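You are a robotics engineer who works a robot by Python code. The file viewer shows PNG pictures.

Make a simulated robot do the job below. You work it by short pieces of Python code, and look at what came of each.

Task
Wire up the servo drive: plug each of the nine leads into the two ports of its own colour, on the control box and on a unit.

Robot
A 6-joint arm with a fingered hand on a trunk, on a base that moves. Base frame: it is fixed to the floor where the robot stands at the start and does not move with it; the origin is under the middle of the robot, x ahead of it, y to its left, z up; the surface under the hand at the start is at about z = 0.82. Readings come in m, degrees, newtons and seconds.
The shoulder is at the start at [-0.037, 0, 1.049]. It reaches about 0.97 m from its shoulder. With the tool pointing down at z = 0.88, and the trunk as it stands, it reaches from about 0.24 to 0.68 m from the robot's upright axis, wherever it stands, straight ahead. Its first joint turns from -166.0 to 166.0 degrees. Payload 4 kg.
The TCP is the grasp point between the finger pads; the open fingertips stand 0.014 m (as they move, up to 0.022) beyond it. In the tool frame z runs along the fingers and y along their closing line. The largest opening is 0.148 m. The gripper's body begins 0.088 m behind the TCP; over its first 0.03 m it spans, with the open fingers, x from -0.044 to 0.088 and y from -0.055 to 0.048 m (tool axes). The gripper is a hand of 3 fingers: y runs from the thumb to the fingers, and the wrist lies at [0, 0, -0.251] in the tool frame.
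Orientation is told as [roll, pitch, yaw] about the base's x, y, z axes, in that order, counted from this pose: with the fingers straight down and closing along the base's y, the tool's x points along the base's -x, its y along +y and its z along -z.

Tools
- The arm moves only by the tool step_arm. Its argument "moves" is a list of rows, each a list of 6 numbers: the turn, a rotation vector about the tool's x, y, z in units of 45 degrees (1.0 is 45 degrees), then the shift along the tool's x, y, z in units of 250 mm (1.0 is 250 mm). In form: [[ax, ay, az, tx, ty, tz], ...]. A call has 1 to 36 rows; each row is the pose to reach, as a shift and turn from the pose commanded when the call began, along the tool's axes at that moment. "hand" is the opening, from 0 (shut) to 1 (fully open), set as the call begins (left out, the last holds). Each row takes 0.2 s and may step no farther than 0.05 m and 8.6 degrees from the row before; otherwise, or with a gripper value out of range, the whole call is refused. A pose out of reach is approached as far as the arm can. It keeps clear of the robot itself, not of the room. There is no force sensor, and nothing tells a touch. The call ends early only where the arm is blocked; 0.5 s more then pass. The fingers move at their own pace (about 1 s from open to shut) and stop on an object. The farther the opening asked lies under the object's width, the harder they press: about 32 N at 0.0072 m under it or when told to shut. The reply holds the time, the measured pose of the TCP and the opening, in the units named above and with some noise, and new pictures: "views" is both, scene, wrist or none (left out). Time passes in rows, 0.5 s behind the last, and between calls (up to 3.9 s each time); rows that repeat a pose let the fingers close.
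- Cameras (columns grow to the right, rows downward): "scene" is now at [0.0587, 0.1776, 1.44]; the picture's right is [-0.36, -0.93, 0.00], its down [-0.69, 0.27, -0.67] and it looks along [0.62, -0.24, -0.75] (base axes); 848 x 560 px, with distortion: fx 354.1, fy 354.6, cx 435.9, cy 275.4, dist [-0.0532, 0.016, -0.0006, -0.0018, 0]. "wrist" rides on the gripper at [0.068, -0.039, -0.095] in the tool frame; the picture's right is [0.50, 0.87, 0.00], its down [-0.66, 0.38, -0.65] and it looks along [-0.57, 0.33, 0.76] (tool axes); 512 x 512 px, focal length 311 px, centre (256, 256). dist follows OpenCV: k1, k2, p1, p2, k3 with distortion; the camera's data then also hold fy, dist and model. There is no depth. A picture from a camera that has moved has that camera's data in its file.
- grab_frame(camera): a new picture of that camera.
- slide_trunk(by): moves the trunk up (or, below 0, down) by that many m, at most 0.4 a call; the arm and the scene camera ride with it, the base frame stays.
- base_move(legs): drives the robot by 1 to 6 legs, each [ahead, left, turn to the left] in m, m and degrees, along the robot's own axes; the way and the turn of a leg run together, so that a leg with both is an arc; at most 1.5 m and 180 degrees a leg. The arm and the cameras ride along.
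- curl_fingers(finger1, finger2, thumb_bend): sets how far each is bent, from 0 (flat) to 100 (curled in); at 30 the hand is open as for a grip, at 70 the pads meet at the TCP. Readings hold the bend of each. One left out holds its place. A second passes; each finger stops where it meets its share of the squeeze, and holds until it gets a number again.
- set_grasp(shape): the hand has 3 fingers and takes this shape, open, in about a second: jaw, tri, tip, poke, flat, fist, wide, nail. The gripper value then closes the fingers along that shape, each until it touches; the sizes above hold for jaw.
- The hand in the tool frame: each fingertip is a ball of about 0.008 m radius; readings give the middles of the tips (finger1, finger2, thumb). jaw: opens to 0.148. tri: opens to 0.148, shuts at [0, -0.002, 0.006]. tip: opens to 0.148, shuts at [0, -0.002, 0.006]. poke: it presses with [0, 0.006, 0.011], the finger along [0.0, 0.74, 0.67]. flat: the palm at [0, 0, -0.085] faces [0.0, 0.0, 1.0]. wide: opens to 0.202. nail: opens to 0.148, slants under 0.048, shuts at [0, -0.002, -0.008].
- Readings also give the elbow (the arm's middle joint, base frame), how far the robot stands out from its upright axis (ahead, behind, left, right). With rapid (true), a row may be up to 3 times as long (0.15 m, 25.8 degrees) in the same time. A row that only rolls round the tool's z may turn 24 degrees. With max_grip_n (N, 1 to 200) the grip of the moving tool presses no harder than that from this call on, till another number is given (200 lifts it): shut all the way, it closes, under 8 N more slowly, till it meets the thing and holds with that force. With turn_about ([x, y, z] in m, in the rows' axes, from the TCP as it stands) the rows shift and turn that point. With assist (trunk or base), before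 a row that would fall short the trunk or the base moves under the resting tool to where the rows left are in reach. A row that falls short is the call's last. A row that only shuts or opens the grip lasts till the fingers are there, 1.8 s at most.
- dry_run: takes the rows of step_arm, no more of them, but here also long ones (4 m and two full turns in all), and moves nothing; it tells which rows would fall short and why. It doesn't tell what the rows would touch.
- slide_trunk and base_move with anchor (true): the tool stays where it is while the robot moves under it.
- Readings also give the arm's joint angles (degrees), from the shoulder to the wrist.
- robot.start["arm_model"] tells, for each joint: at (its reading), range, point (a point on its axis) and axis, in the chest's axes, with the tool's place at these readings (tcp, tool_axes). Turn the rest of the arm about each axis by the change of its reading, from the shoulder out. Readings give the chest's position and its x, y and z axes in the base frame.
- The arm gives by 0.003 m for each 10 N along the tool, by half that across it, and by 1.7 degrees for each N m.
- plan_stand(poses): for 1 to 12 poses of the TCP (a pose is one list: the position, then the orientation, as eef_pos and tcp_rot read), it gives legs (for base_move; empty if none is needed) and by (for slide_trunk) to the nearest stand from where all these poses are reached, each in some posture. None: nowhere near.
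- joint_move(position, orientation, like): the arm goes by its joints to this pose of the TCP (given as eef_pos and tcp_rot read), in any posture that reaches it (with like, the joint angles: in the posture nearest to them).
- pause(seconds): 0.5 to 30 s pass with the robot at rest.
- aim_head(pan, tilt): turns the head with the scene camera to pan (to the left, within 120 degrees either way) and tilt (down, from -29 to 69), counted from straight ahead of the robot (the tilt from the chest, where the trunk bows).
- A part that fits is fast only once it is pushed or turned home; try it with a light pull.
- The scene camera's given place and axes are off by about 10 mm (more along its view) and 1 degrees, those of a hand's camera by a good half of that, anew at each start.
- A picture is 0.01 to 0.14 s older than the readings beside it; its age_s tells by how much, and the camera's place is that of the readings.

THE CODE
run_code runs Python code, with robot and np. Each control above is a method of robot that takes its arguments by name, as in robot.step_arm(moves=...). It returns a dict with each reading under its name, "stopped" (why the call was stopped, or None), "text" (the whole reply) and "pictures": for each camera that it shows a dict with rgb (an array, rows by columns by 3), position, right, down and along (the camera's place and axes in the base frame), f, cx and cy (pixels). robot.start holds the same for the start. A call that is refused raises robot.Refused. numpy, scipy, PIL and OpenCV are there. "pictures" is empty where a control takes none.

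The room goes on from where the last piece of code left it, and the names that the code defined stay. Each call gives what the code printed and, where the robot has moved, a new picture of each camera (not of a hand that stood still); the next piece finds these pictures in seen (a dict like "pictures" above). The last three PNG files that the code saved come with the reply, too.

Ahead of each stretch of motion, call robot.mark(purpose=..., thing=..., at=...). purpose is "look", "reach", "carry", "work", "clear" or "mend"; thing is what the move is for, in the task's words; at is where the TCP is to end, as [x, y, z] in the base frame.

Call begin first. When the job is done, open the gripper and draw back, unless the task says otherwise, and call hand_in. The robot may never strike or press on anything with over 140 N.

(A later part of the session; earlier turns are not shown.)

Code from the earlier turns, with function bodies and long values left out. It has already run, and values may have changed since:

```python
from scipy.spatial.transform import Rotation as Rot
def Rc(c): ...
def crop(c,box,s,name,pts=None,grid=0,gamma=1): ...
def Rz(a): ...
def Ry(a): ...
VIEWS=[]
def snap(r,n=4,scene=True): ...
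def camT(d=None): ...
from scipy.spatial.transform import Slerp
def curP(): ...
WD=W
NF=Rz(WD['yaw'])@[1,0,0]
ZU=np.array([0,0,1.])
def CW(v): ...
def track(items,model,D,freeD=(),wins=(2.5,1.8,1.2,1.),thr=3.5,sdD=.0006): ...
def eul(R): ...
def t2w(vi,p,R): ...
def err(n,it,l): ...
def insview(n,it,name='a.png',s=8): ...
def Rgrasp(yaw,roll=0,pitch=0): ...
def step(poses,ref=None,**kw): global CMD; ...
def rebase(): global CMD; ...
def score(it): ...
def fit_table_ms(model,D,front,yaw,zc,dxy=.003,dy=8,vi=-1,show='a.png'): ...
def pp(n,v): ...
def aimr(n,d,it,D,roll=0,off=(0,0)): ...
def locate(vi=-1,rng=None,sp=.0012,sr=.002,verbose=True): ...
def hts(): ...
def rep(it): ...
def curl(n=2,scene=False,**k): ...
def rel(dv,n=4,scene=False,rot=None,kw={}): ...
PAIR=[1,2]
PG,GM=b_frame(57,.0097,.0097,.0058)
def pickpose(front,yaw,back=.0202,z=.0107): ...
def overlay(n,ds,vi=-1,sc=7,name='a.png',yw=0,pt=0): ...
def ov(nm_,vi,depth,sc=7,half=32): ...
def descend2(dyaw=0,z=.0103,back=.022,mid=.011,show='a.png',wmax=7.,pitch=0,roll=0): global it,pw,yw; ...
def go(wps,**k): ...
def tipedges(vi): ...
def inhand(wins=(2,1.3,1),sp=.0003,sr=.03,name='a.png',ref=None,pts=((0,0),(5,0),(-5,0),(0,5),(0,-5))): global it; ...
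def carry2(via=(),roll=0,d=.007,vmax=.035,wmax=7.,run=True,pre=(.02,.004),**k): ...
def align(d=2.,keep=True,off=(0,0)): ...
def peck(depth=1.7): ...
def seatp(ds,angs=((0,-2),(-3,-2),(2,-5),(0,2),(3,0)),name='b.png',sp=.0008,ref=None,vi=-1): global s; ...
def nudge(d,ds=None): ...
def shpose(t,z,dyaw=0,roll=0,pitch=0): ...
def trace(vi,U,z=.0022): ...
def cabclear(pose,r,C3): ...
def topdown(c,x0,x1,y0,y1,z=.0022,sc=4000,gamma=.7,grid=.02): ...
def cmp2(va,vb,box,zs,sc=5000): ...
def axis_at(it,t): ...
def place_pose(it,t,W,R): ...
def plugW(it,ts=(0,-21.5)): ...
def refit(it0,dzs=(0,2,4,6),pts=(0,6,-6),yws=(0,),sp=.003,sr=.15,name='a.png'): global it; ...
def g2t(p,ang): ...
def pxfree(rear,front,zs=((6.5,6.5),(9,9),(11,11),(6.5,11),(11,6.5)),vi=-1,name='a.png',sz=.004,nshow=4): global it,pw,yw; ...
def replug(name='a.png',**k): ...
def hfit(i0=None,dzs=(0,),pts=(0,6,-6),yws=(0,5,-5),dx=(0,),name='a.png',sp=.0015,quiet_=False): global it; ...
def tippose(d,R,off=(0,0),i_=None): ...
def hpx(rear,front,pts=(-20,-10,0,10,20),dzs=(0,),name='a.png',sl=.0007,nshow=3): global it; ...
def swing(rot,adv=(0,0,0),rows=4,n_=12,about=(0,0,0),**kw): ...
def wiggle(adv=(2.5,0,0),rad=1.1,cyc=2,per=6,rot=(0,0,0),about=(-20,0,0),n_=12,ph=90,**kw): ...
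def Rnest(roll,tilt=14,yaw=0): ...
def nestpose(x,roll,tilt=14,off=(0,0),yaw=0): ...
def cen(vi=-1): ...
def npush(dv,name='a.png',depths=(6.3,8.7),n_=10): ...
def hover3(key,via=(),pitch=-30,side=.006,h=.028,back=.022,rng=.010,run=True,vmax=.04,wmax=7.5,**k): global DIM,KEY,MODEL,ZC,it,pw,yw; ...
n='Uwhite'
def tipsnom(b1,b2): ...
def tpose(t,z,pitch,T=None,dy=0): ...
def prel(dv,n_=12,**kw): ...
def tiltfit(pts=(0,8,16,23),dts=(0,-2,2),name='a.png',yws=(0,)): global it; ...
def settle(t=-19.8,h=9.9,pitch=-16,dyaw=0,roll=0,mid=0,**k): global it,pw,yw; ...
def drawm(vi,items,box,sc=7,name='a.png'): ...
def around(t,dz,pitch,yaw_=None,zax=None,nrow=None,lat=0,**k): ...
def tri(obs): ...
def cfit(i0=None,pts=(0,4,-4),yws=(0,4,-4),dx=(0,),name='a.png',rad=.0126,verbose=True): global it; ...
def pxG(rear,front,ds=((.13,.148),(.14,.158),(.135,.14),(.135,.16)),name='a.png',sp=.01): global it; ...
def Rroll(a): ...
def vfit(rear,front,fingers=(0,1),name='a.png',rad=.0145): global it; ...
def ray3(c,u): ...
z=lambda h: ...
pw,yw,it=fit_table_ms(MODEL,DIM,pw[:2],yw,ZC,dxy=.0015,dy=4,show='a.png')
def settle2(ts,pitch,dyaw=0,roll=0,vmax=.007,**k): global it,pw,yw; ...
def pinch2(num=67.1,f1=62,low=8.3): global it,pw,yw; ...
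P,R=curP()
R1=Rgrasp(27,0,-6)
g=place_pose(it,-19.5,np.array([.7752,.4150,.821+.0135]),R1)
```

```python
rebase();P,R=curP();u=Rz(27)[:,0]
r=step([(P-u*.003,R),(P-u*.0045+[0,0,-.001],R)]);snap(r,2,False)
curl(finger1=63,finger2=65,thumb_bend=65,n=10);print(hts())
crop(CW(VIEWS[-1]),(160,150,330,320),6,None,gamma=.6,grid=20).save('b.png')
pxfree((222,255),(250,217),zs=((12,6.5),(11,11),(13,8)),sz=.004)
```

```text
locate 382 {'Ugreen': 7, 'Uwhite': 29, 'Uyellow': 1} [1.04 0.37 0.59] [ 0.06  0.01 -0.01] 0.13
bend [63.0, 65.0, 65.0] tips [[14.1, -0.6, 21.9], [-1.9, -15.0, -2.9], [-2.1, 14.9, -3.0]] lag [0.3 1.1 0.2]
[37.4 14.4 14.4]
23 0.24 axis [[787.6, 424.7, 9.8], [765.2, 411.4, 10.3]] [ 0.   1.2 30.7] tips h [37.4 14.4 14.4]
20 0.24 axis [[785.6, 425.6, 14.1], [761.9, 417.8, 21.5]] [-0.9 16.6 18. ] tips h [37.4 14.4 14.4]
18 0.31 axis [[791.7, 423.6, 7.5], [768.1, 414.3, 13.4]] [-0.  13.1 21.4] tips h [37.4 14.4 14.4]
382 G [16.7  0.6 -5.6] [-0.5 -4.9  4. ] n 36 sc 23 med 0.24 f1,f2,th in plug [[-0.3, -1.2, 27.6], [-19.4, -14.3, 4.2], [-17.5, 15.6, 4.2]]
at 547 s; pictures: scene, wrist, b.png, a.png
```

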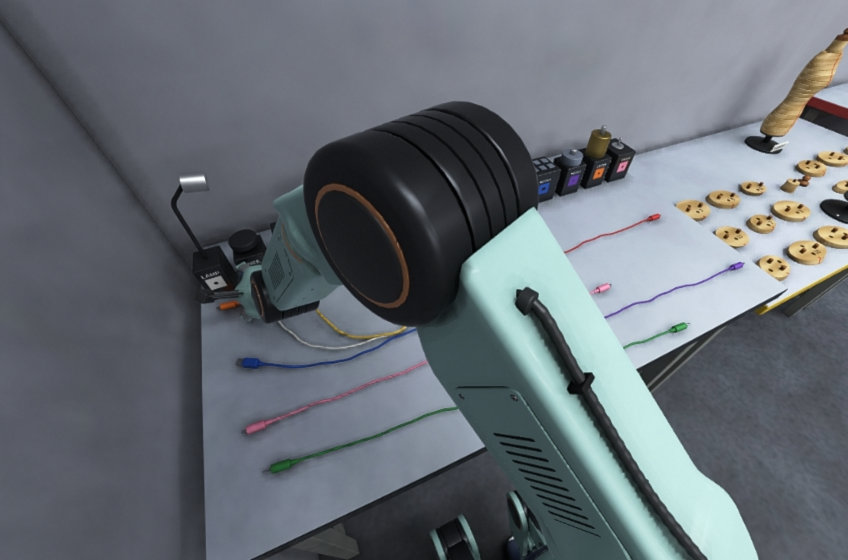

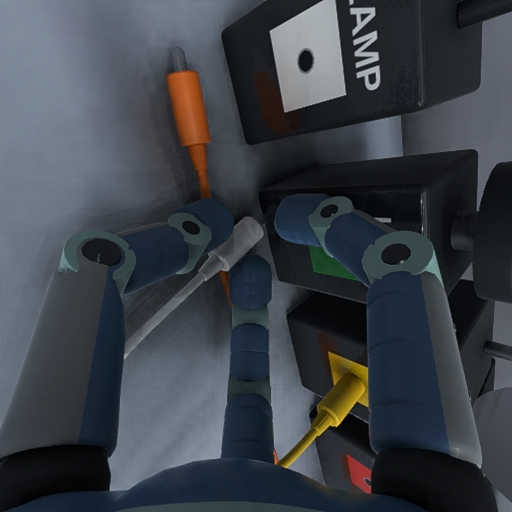

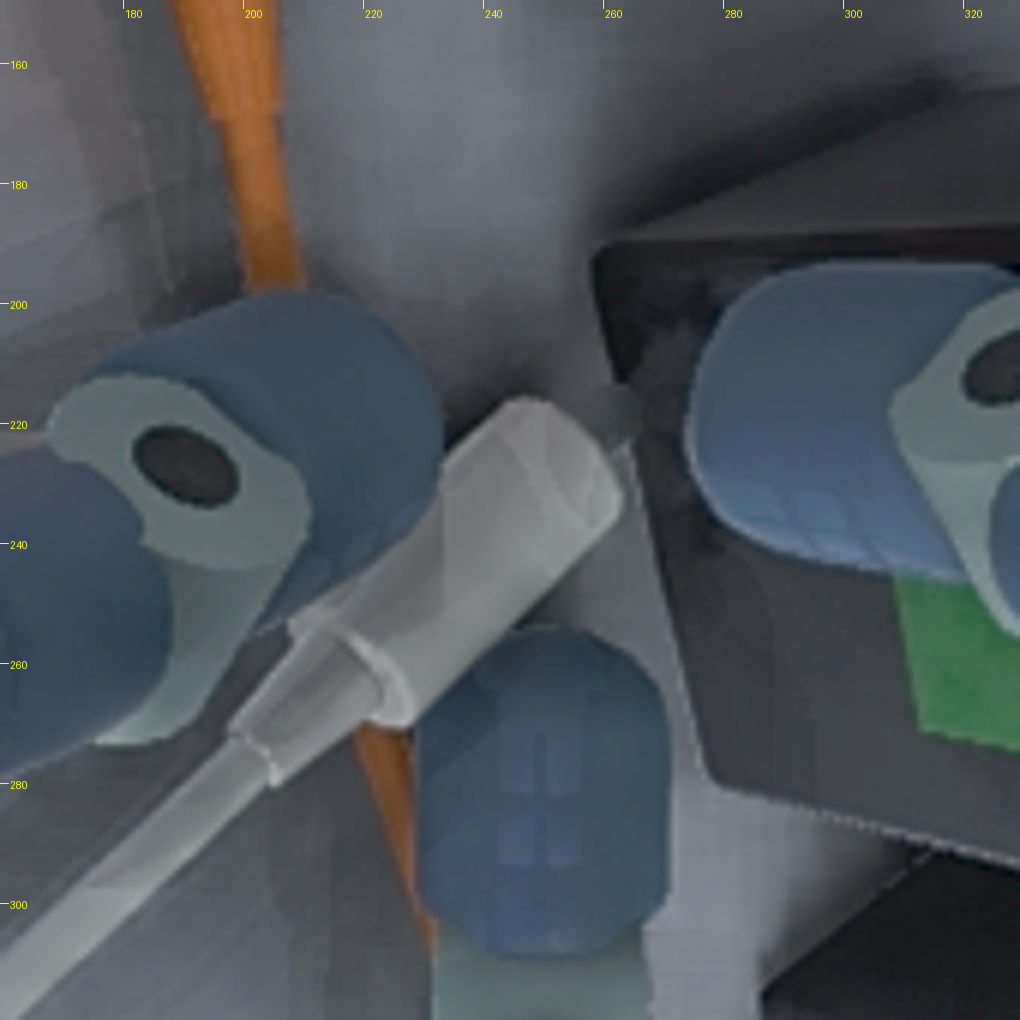

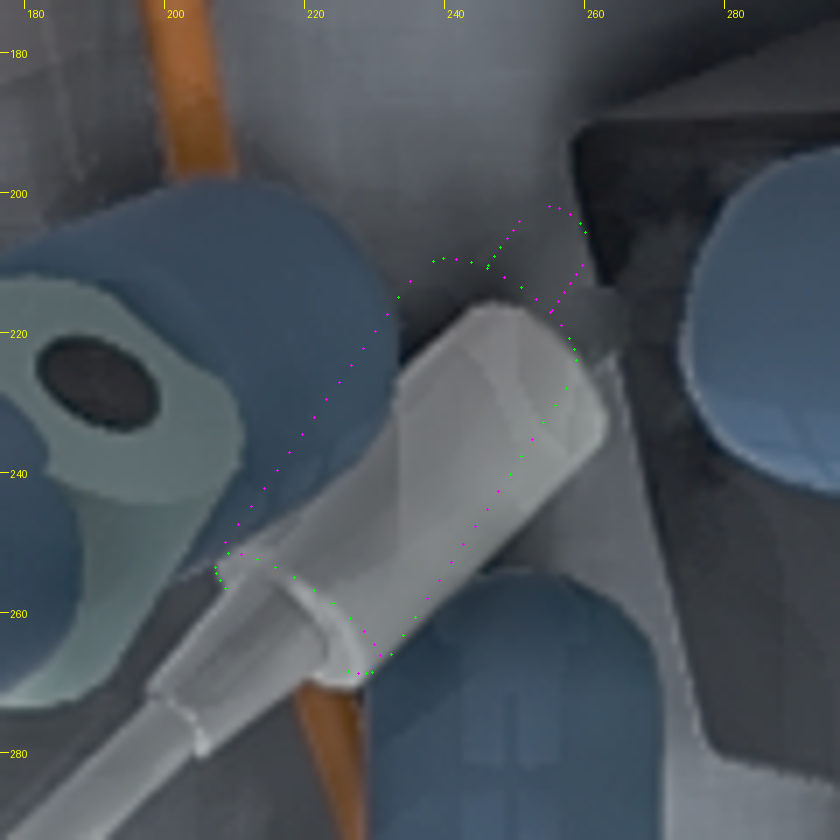

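```python
pxfree((218.5,261.5),(252.5,226.5),zs=((12,6.5),(11,11),(13,8),(10,13),(9,11)),sz=.004,nshow=5);plugW(it,(0,-19,-35))
```

```text
45 0.25 axis [[789.0, 420.0, 10.4], [764.4, 411.8, 10.8]] [-0.   1.  18.4] tips h [37.4 14.4 14.4]
39 0.22 axis [[789.3, 420.4, 11.2], [765.4, 410.6, 8.1]] [ 0.1 -6.9 22.3] tips h [37.4 14.4 14.4]
35 0.3 axis [[788.5, 419.3, 9.4], [763.7, 414.7, 15.8]] [-0.7 14.2 10.4] tips h [37.4 14.4 14.4]
31 0.33 axis [[789.3, 419.5, 9.3], [764.4, 412.9, 13.3]] [ 0.1  8.8 14.7] tips h [37.4 14.4 14.4]
25 0.23 axis [[787.8, 421.2, 12.8], [765.0, 409.5, 8.4]] [-0.4 -9.8 27.2] tips h [37.4 14.4 14.4]
382 G [15.9 -4.3 -5.1] [ 0.8 -5.  -8.4] n 56 sc 45 med 0.25 f1,f2,th in plug [[0.1, 3.7, 27.0], [-15.7, -13.2, 3.8], [-20.3, 16.4, 3.6]]
axis [[789.0, 420.0, 10.4], [771.0, 414.0, 10.7], [755.8, 409.0, 11.0]] [-0.   1.  18.4] tips h [37.4 14.4 14.4]
at 547 s; pictures: a.png
```

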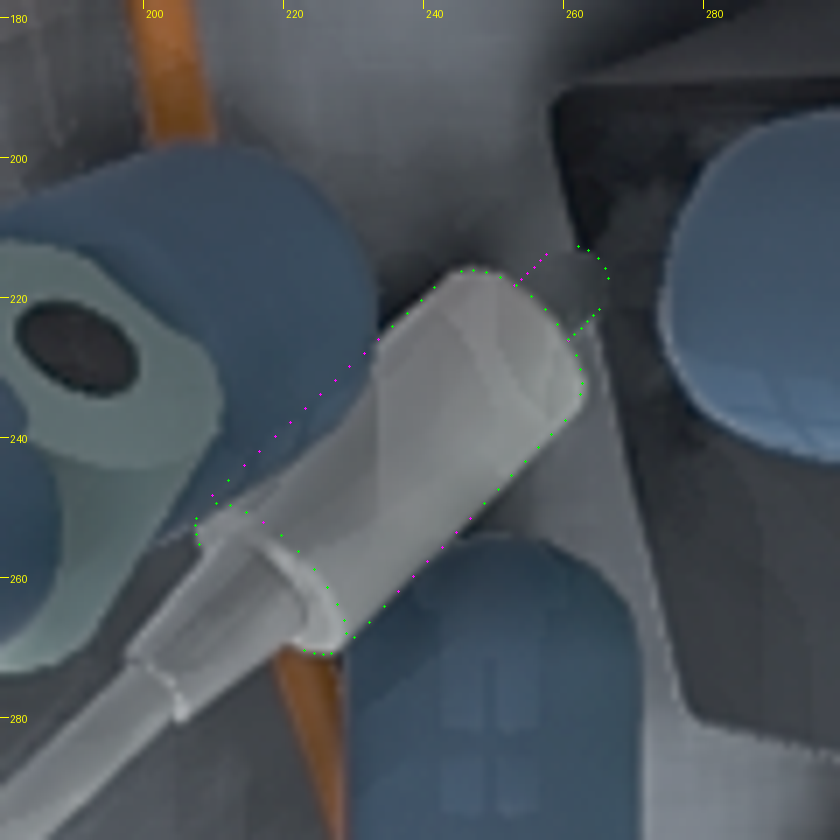

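```python
rebase();p,Q=t2w(it['vi'],it['p'],it['R']);y=eul(Q)[2];R1=Rgrasp(y+2,0,-2);P,R=curP()
def pairpose(p,Q,t,h,R,g=(-.7,0,-1.0)):
    m=p+Q[:,0]*t/1000;m[2]=WD['zt']+h/1000;return m-R@GM.T@np.array(g)/1000,R
robot.mark(purpose='reach',thing='white lead plug',at=[float(x) for x in pairpose(p,Q,-38,9,R1)[0]])
go([(pairpose(p,Q,-30,16.5,R1)[0],Rgrasp(y+6,0,-4)),pairpose(p,Q,-38,12.5,R1)],vmax=.007,n=10,scene=False,usecmd=False)
curl(finger1=65,finger2=67.9,thumb_bend=67.9,n=10);print(hts());replug(sz=.003)
crop(CW(VIEWS[-1]),(160,150,330,320),6,None,gamma=.6,grid=20).save('b.png')
```

```text
clearance mm: {'unit': (8.3, 'f1tip', 0), 'table': (2.5, 'thtip', 5)}
6 rows; q min [-31.  33.  99.  17. -26.  36.] max [-28.  34. 105.  27. -14.  40.] err 0.0
locate 383 {'Ugreen': 26, 'Uwhite': 18} [0.17 0.8  0.48] [ 0.02  0.   -0.02] 0.09
miss mm [-0.4 -0.6 -0.2] deg [-0.1 -0.1  0.4] lag [-0.4 -0.6 -0.2] bend [63.0, 65.0, 65.0] tips [[14.1, -0.6, 21.9], [-1.9, -15.0, -2.9], [-2.1, 14.9, -3.0]]
locate 384 {'Ugreen': 27, 'Uwhite': 18} [0.14 0.83 0.52] [ 0.02 -0.   -0.02] 0.09
bend [65.0, 67.0, 67.0] tips [[12.5, -0.8, 18.7], [-0.9, -11.2, -1.7], [-0.8, 10.5, -1.5]] lag [-0.2 -0.7 -0.2]
[31.6 11.7 11.8]
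50 0.11 axis [[789.3, 419.0, 11.0], [764.4, 411.5, 11.3]] [ 0.   0.6 16.9] tips h [31.6 11.7 11.8]
50 0.1 axis [[789.0, 419.1, 11.3], [764.1, 411.6, 11.6]] [-0.   0.7 16.8] tips h [31.6 11.7 11.8]
50 0.1 axis [[789.0, 419.1, 11.3], [764.1, 411.6, 11.7]] [ 0.   0.8 16.8] tips h [31.6 11.7 11.8]
384 G [37.6 -2.  -1. ] [ 0.3 -1.3 -3.9] n 59 sc 50 med 0.11 f1,f2,th in plug [[-24.7, -0.4, 20.2], [-37.8, -11.8, 0.2], [-39.2, 9.9, 0.3]]
at 549 s; pictures: scene, wrist, a.png, b.png
```

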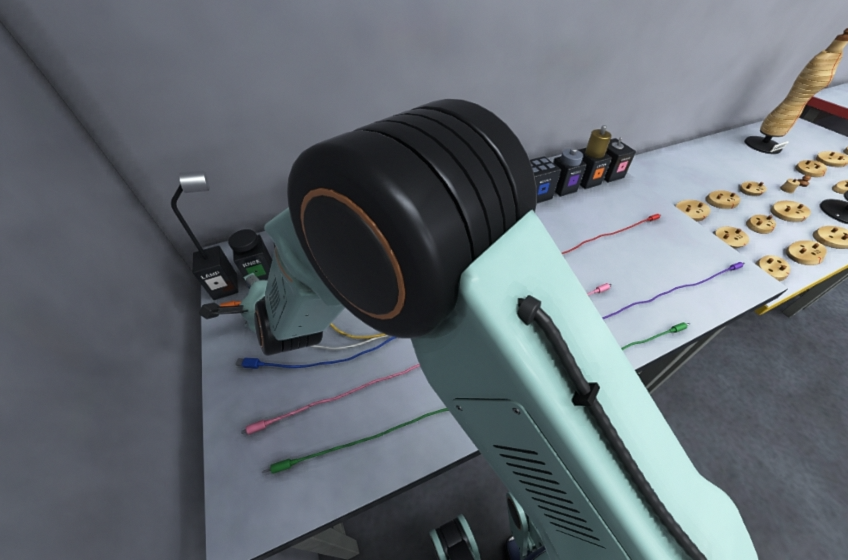

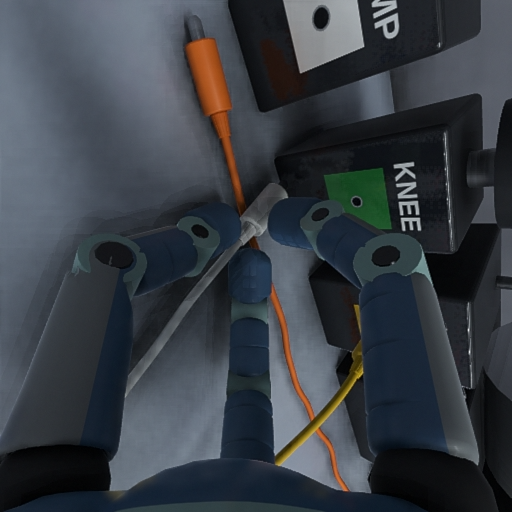

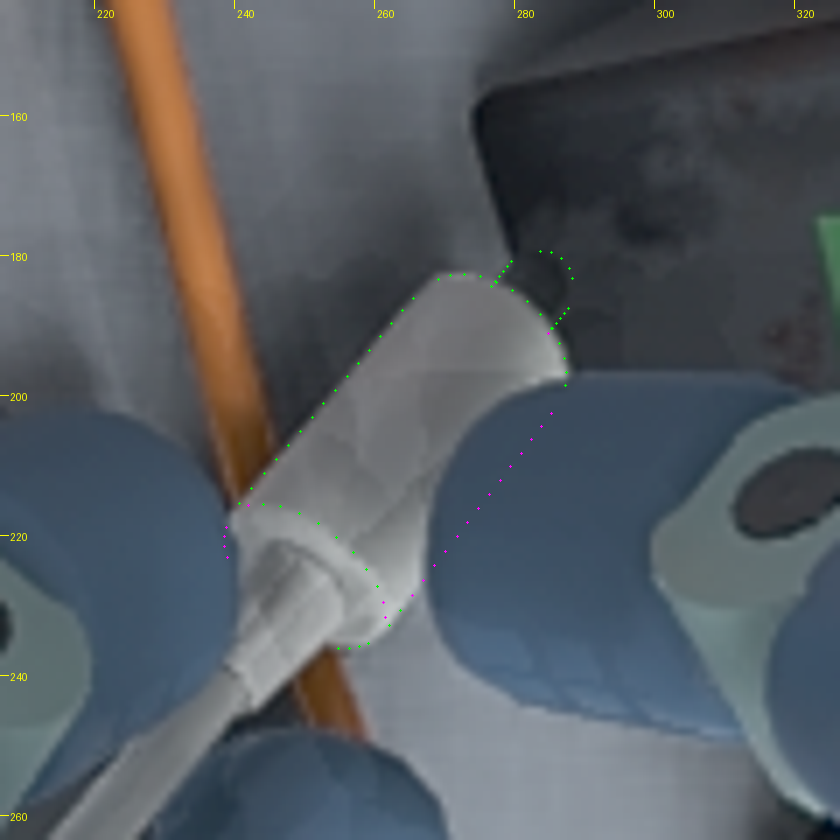

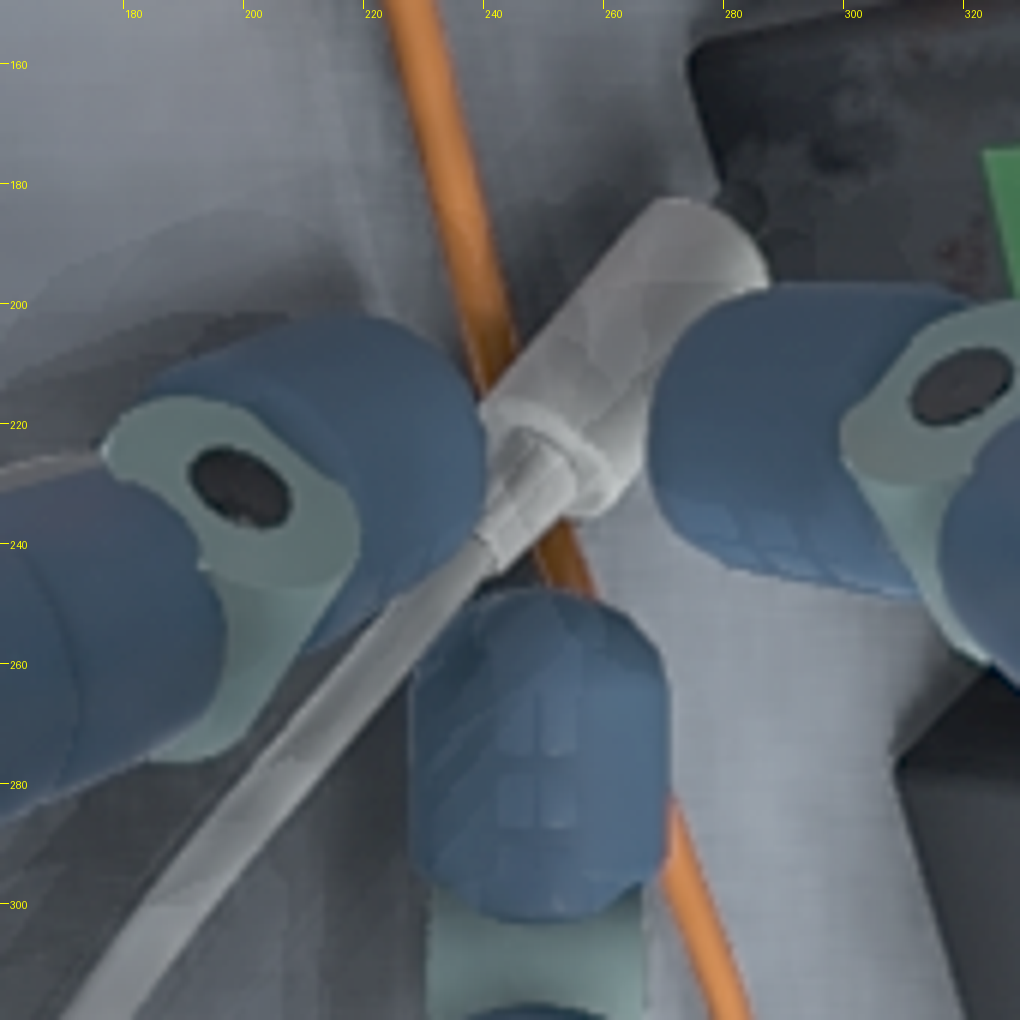

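```python
rebase();P,R=curP();Y=Rz(17)
r=step([(P+Y@[0,.0008,-.0015],R),(P+Y@[.0004,.0009,-.0032],R)]);snap(r,8,False);locate(verbose=False);print(hts());replug(sz=.003,name='b.png')
```

```text
[28.3  8.4  8.5]
44 0.11 axis [[789.1, 419.1, 11.3], [764.3, 411.4, 11.5]] [ 0.   0.5 17.3] tips h [28.3  8.4  8.5]
41 0.08 axis [[788.0, 419.2, 12.0], [763.0, 412.4, 13.6]] [ 0.   3.5 15.2] tips h [28.3  8.4  8.5]
41 0.09 axis [[788.3, 419.1, 11.8], [763.2, 412.3, 13.3]] [ 0.   3.2 15.4] tips h [28.3  8.4  8.5]
385 G [35.8 -1.9  2.5] [ 0.3 -1.4 -3.6] n 56 sc 44 med 0.11 f1,f2,th in plug [[-22.9, -0.3, 16.8], [-36.1, -11.6, -3.2], [-37.4, 10.1, -3.1]]
at 550 s; pictures: scene, wrist, b.png
```

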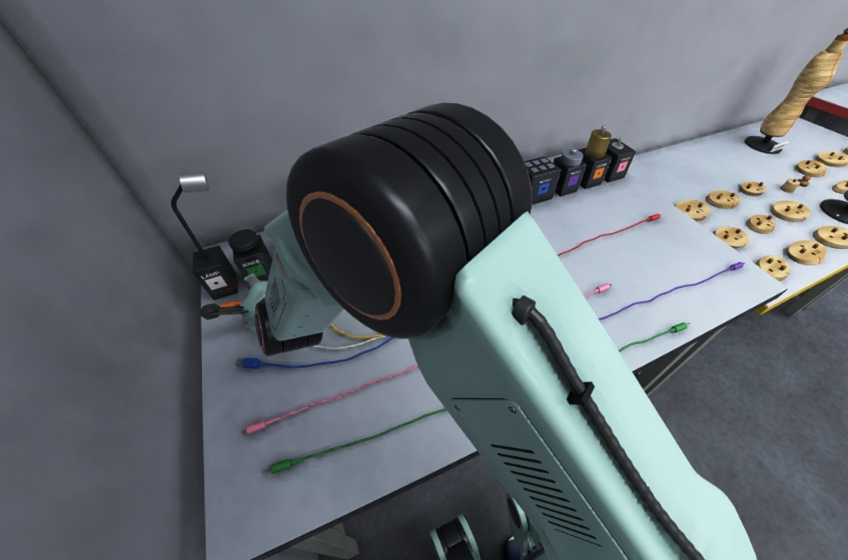

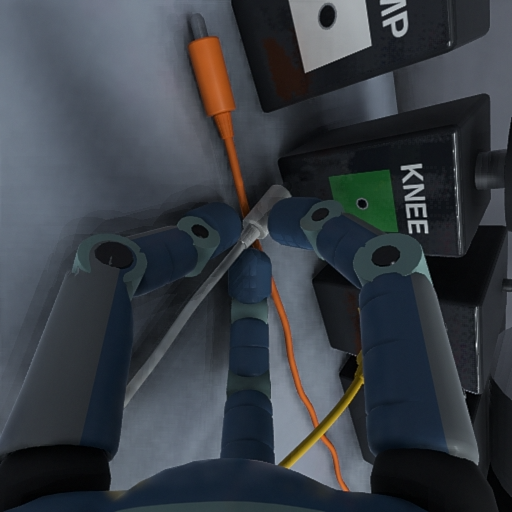

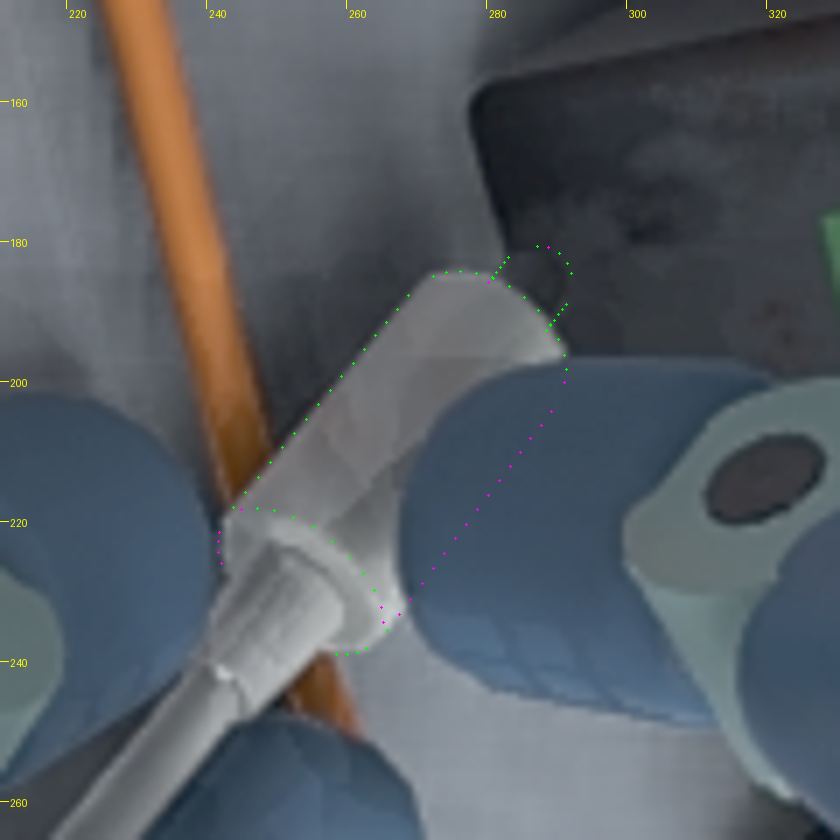

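```python
curl(finger1=70.2,finger2=70.5,thumb_bend=70.3,n=8)
crop(CW(VIEWS[-1]),(170,140,340,310),6,None,gamma=.6,grid=20).save('b.png')
rebase();P,R=curP();robot.mark(purpose='carry',thing='white lead plug',at=[float(x) for x in pp(n,(-45,0,0))])
go([(P+[-.002,0,.008],R),(P+[-.012,.004,.026],Rgrasp(15,2,3))],vmax=.012,n=10,scene=False,usecmd=False)
crop(CW(VIEWS[-1]),(170,140,340,310),6,None,gamma=.6,grid=20).save('a.png')
```

```text
(still moving for 1 frames)
locate 386 {'Ugreen': 34, 'Uwhite': 17} [-0.11  0.34  0.87] [ 0.02 -0.03  0.04] 0.13
bend [69.0, 69.0, 70.0] tips [[8.7, 0.2, 11.3], [1.6, -8.6, -0.5], [0.5, 7.8, 0.4]] lag [ 1.  -0.5  0.1]
clearance mm: {'table': (4.2, 'f2tip', 0)}
5 rows; q min [-34.  32. 105.  25. -34.  37.] max [-31.  33. 108.  33. -26.  37.] err 0.0
locate 387 {'Ugreen': 36, 'Uwhite': 29} [ 0.02  0.18 -0.19] [ 0.02 -0.03  0.02] 0.07
miss mm [-0.5  0.7 -0. ] deg [ 0.  -0.1 -0.2] lag [-0.5  0.7 -0. ] bend [69.0, 69.0, 69.0] tips [[8.9, -1.1, 11.5], [0.2, -8.3, 0.4], [-0.1, 7.6, 0.2]]
at 553 s; pictures: scene, wrist, b.png, a.png
```

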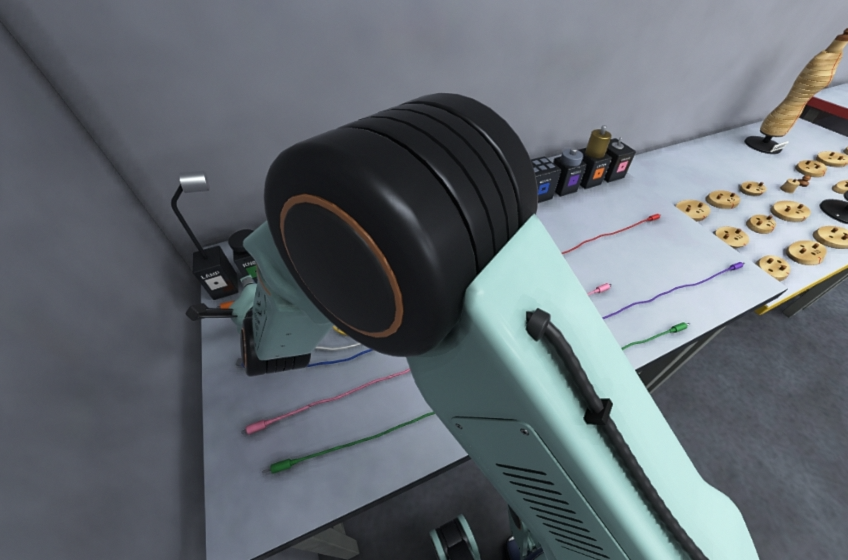

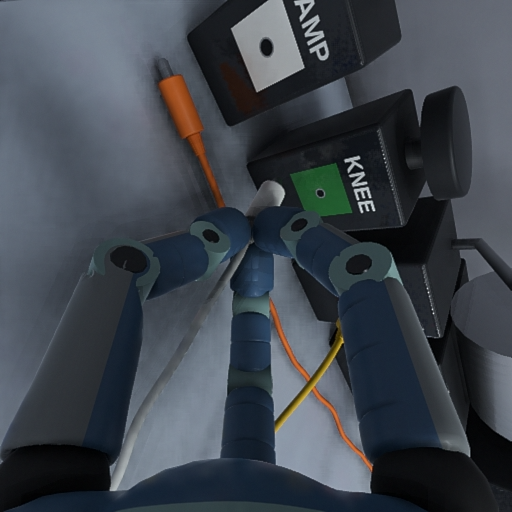

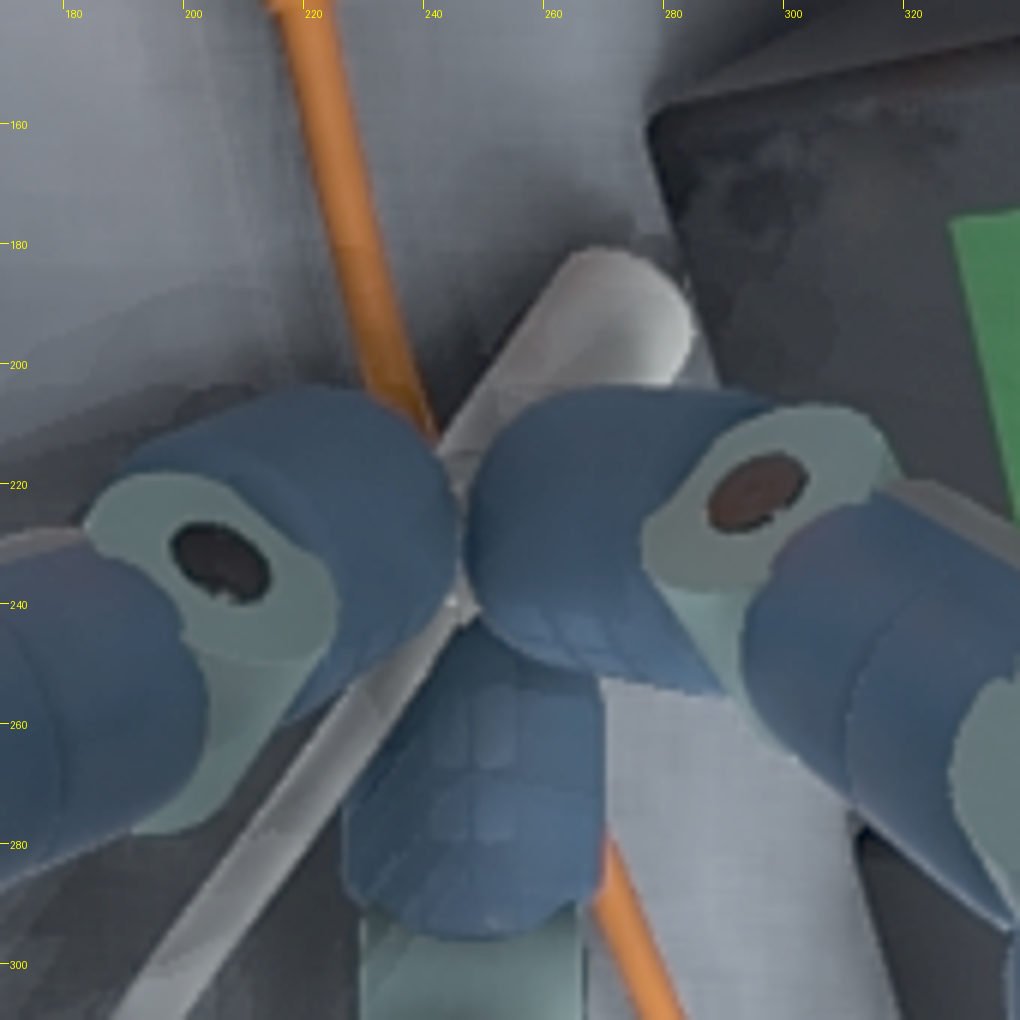

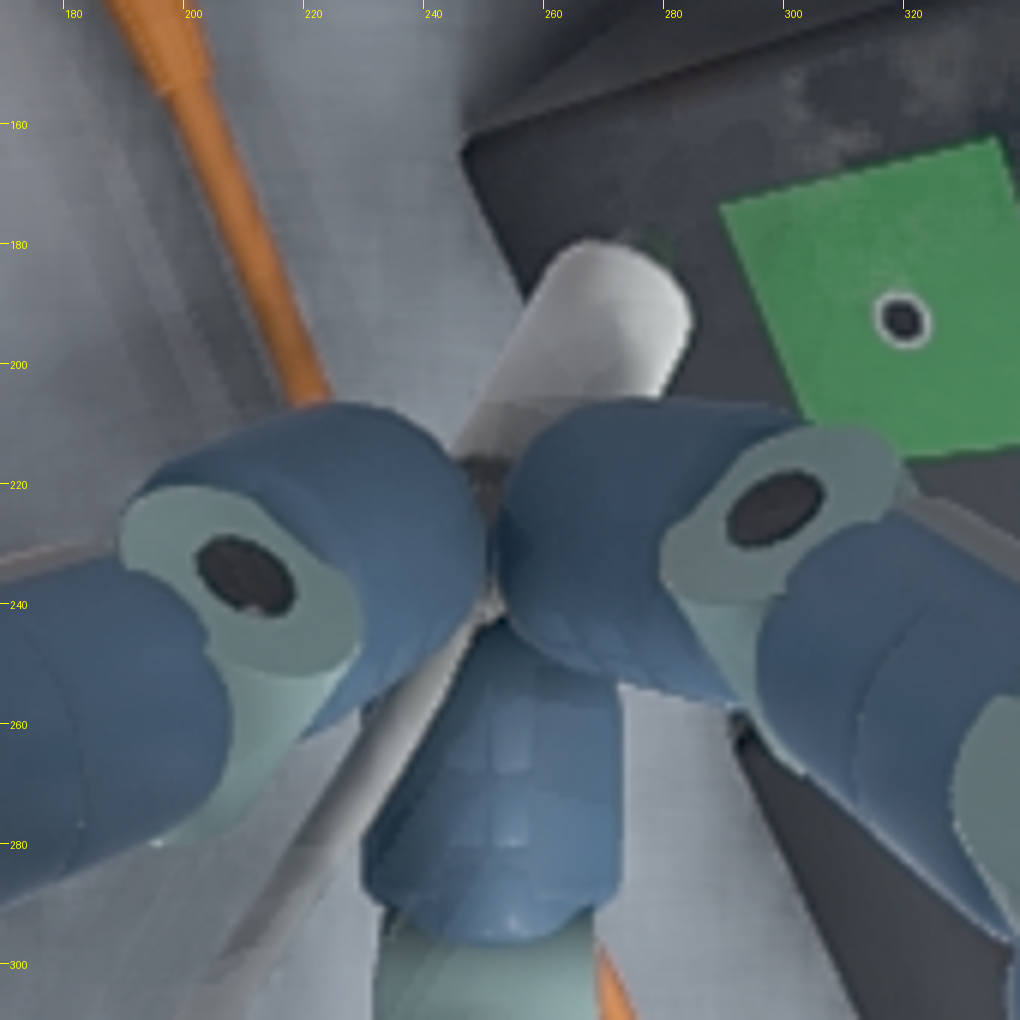

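```python
def nfit(front=None,i0=None,ts=(-33,),name='a.png',nshow=3,dd=((0,0),(4,0),(-4,0),(0,4),(0,-4)),st=.0025):
    """plug held by its boot: the axis passes through the middle of the three tips"""
    global it
    vi=len(VIEWS)-1;ct=camT();o=ct['position'];RC=Rc(ct);T=np.array(VIEWS[vi]['r']['fingertips']);m=T.mean(0);B=[];S0=[]
    if front is not None:
        b=RC@np.array([(front[0]-256)/ct['f'],(front[1]-256)/ct['f'],1]);b/=np.linalg.norm(b)
        for t in ts:
            k=(m-o)@b;F=o+b*(k+np.sqrt(max(0,(t/1000)**2-np.sum((o+b*k-m)**2))));d=GM@(F-m)
            S0.append((F,GM.T@Rz(np.degrees(np.arctan2(d[1],d[0])))@Ry(-np.degrees(np.arctan2(d[2],np.hypot(d[0],d[1])))),t))
    else:
        i0=i0 or it;t=((np.array(VIEWS[i0['vi']]['r']['fingertips']).mean(0)-i0['p'])@i0['R'][:,0])*1000
        for a,b in dd:
            R=i0['R']@Rz(a)@Ry(b);S0.append((axis_at(i0,t)-R[:,0]*t/1000,R,t))
    for F,R,t in S0:
        def pr(q,S,R=R,t=t):
            u=(m-q)@S;return np.r_[(u[0]-t/1000)/st,u[1:]/.0006,Rot.from_matrix(R.T@S).as_rotvec()/[.02,.4,.4]]
        i=dict(vi=vi,p=F,R=R,prior=pr);track([i],MODEL,DIM,wins=(3,2,1.3,1));i['sc']=score(i)-.5*np.sum(pr(i['p'],i['R'])**2);B.append(i)
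    B.sort(key=lambda b:-b['sc'])
    for b_ in B[:nshow]: rep(b_)
    it=B[0];e=err(n,it,DIM['l'])
    if name: insview(n,it,name,s=7)
    return e
nfit((272,191),ts=(-31,-33,-35,-37))
```

```text
387 G [37.2  0.4 -2.3] [ 0.1 10.1  0.8] n 49 sc 38 med 0.22 f1,f2,th in plug [[-30.3, -1.1, 8.6], [-37.0, -8.2, -3.8], [-37.1, 7.7, -4.0]]
387 G [37.3  0.3 -2.4] [ 0.5 10.1  0.8] n 49 sc 38 med 0.22 f1,f2,th in plug [[-30.4, -1.0, 8.7], [-37.1, -8.1, -3.7], [-37.1, 7.8, -4.0]]
387 G [36.   1.3 -1. ] [0.  8.3 2.6] n 46 sc 35 med 0.2 f1,f2,th in plug [[-28.7, -1.1, 8.4], [-36.1, -7.9, -3.9], [-35.6, 8.0, -4.0]]
tip vs Uwhite (in, left, up) mm [-17.06 -55.76 -10.26] angles [ 2.   6.9 13.3]
at 553 s; pictures: a.png
```

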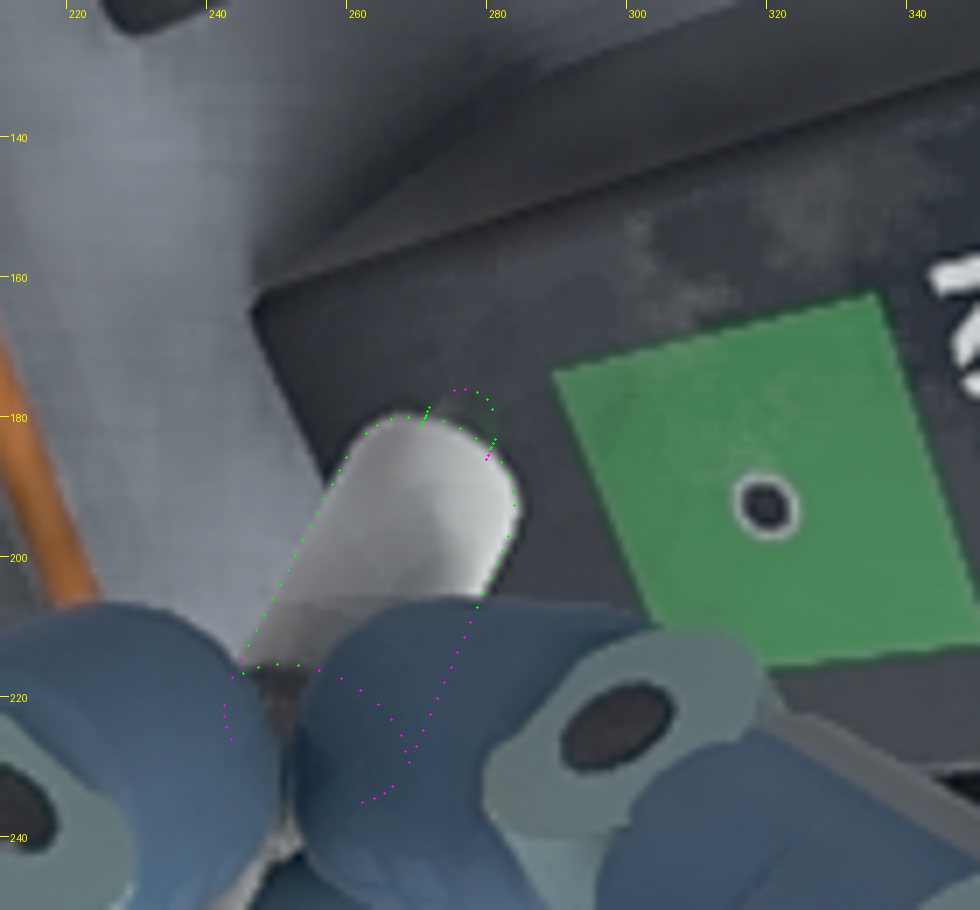

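```python
rebase();ROLL=22;tgt=aimr(n,.005,it,DIM,roll=ROLL);P,R=curP();sl=Slerp([0,1],Rot.from_matrix([R,tgt[1]]))
go([(P+(tgt[0]-P)*.55-NF*.005+ZU*.003,sl(.7).as_matrix()),(tgt[0]-NF*.005,tgt[1]),tgt],vmax=.015,wmax=6.,n=12,scene=False,allow=.002)
nfit()
```

```text
clearance mm: {}
8 rows; q min [-43.  32.  99.  34. -47.  38.] max [-35.  40. 108.  45. -35.  54.] err 0.0
locate 388 {'Ugreen': 1, 'Uwhite': 33} [0.42 0.64 0.03] [ 0.02 -0.01 -0.  ] 0.04
miss mm [ 1.  -0.3 -1.5] deg [-0.1  0.3  0. ] lag [ 1.  -0.3 -1.5] bend [69.0, 69.0, 69.0] tips [[8.3, -0.3, 11.2], [0.2, -8.3, 0.4], [-0.1, 7.6, 0.2]]
388 G [36.9  1.  -2.1] [0.1 9.2 0.8] n 49 sc 41 med 0.11 f1,f2,th in plug [[-30.3, -0.9, 8.6], [-36.7, -8.8, -3.4], [-36.8, 7.1, -3.6]]
388 G [36.9  1.  -2.1] [0.1 9.2 0.8] n 49 sc 41 med 0.11 f1,f2,th in plug [[-30.3, -0.9, 8.6], [-36.7, -8.8, -3.4], [-36.8, 7.1, -3.6]]
388 G [37.5 -0.1 -0.7] [-0.1  6.6 -0.5] n 38 sc 27 med 0.23 f1,f2,th in plug [[-30.4, -0.5, 8.4], [-37.1, -8.6, -3.2], [-37.5, 7.3, -3.5]]
tip vs Uwhite (in, left, up) mm [-4.36  0.18 -1.18] angles [22.  -0.6 -0.3]
at 555 s; pictures: scene, wrist, a.png
```

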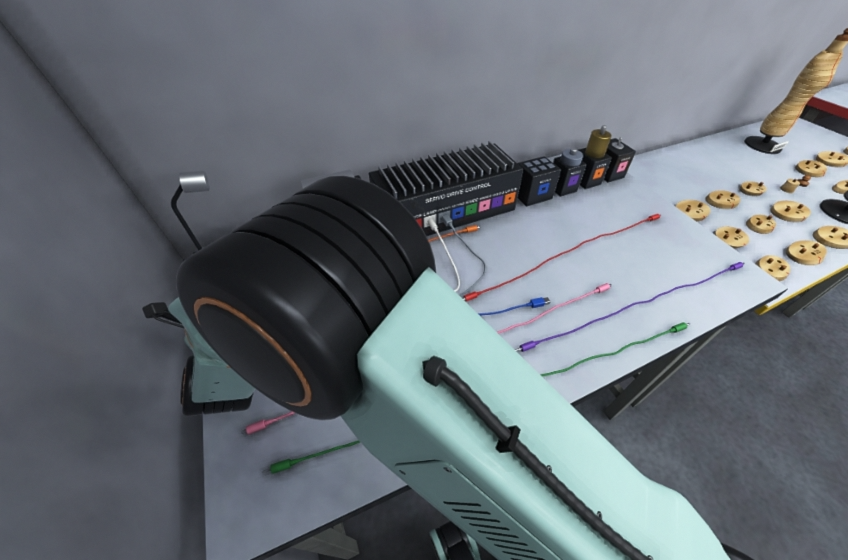

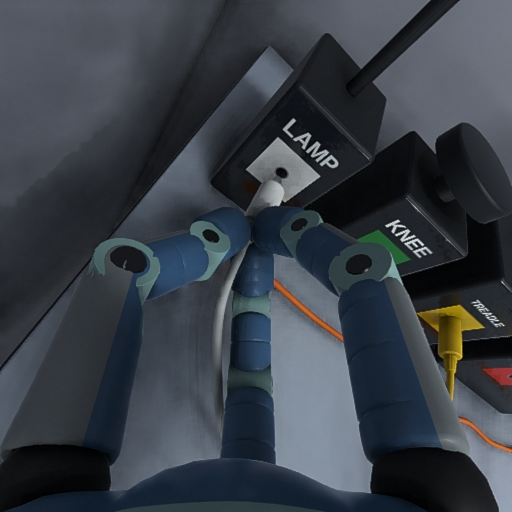

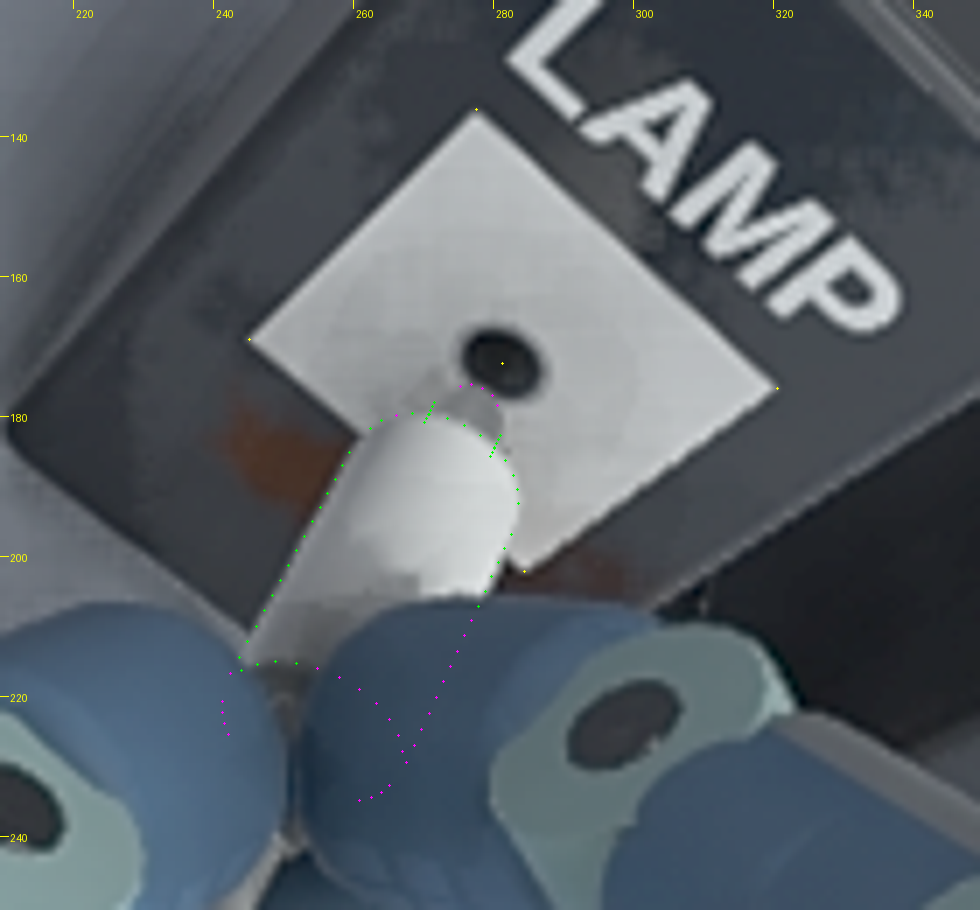

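```python
rebase();robot.mark(purpose='work',thing='white lead plug into LAMP port',at=[float(x) for x in pp(n,(-37,0,-4))])
rel([(2,-.2,1.2),(5,-.2,1.2),(7.5,-.2,1.2)],n=10);nfit()
```

```text
locate 389 {'Uwhite': 33} [ 0.66  0.56 -0.21] [ 0.02 -0.01 -0.01] 0.06
moved [ 5.01 -0.19  1.53] asked [ 7.5 -0.2  1.2] lag [-2.5  0.   0.3] tips [[8.3, -0.3, 11.2], [0.2, -8.3, 0.4], [-0.1, 7.6, 0.2]]
389 G [36.5  1.5 -1.8] [0.2 8.4 1.6] n 35 sc 32 med 0.09 f1,f2,th in plug [[-29.9, -0.9, 8.7], [-36.5, -8.7, -3.2], [-36.3, 7.2, -3.4]]
389 G [36.5  1.5 -1.8] [0.2 8.4 1.6] n 35 sc 32 med 0.09 f1,f2,th in plug [[-29.9, -0.9, 8.7], [-36.5, -8.7, -3.2], [-36.3, 7.2, -3.4]]
389 G [36.5  1.5 -1.8] [0.2 8.4 1.6] n 35 sc 32 med 0.09 f1,f2,th in plug [[-29.9, -0.9, 8.7], [-36.5, -8.7, -3.2], [-36.3, 7.2, -3.4]]
tip vs Uwhite (in, left, up) mm [0.27 0.43 0.93] angles [22.1 -1.6  0.2]
at 556 s; pictures: scene, wrist, a.png
```

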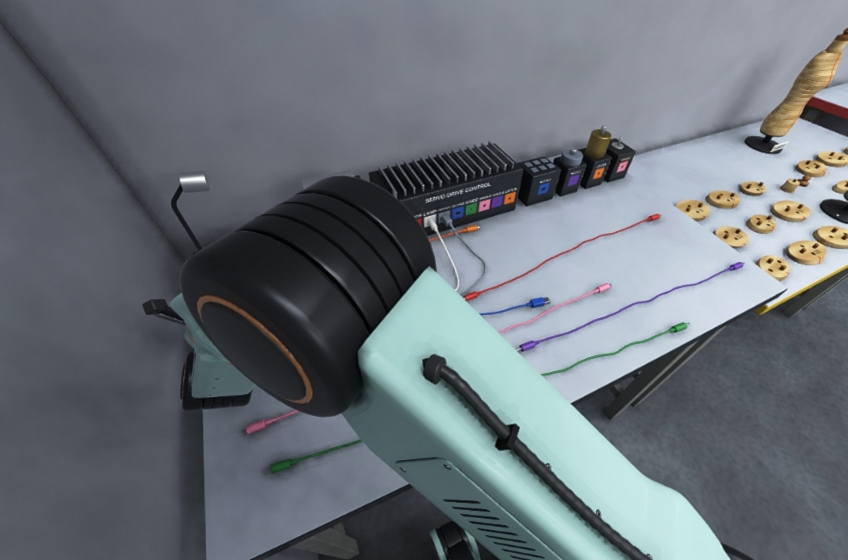

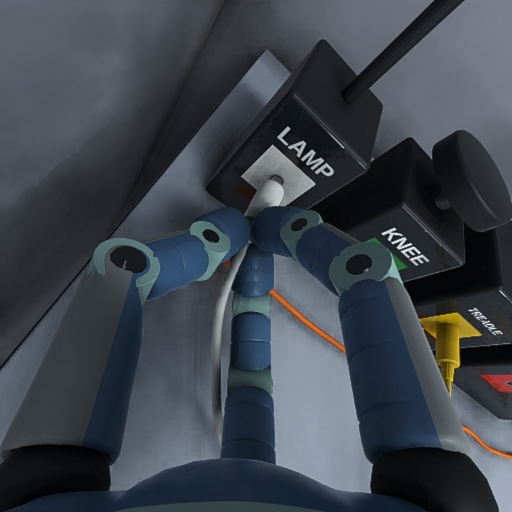

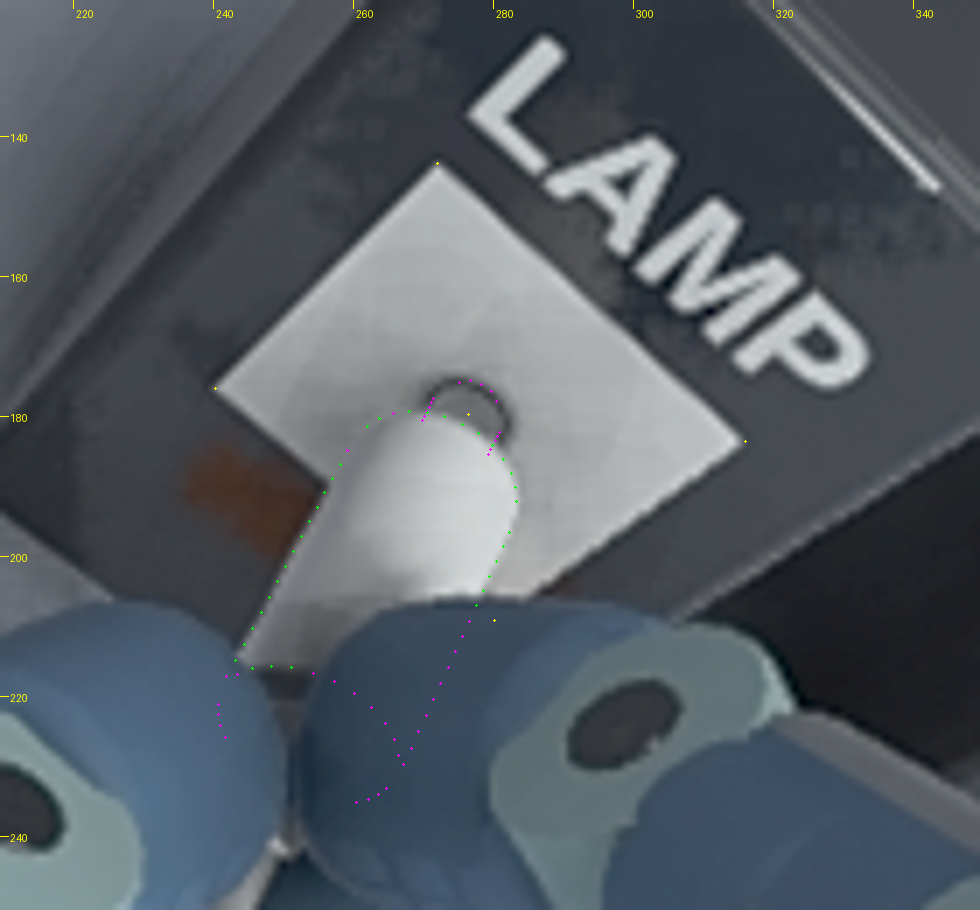

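```python
c=cen();print(c)
wiggle(adv=(6,0,-.3),rad=1.0,cyc=1,per=6,rot=(0,-5,0),about=tuple(c))
print(cen());overlay(n,[4,6.5],sc=7)
```

```text
[-42.6  -0.8   0.1]
clearance mm: {}
locate 390 {'Uwhite': 32} [ 0.71  0.87 -0.63] [ 0.02 -0.02 -0.  ] 0.09
bend [70.0, 69.0, 70.0] lag [-5.3  0.1  2. ] tips [[-38.5, -3.4, 7.8], [-40.3, -6.9, -5.3], [-40.2, 6.8, 0.3]] hand [ 22.6 -13.5  -4.5]
[-39.7  -1.2   0.9]
at 557 s; pictures: scene, wrist, a.png
```

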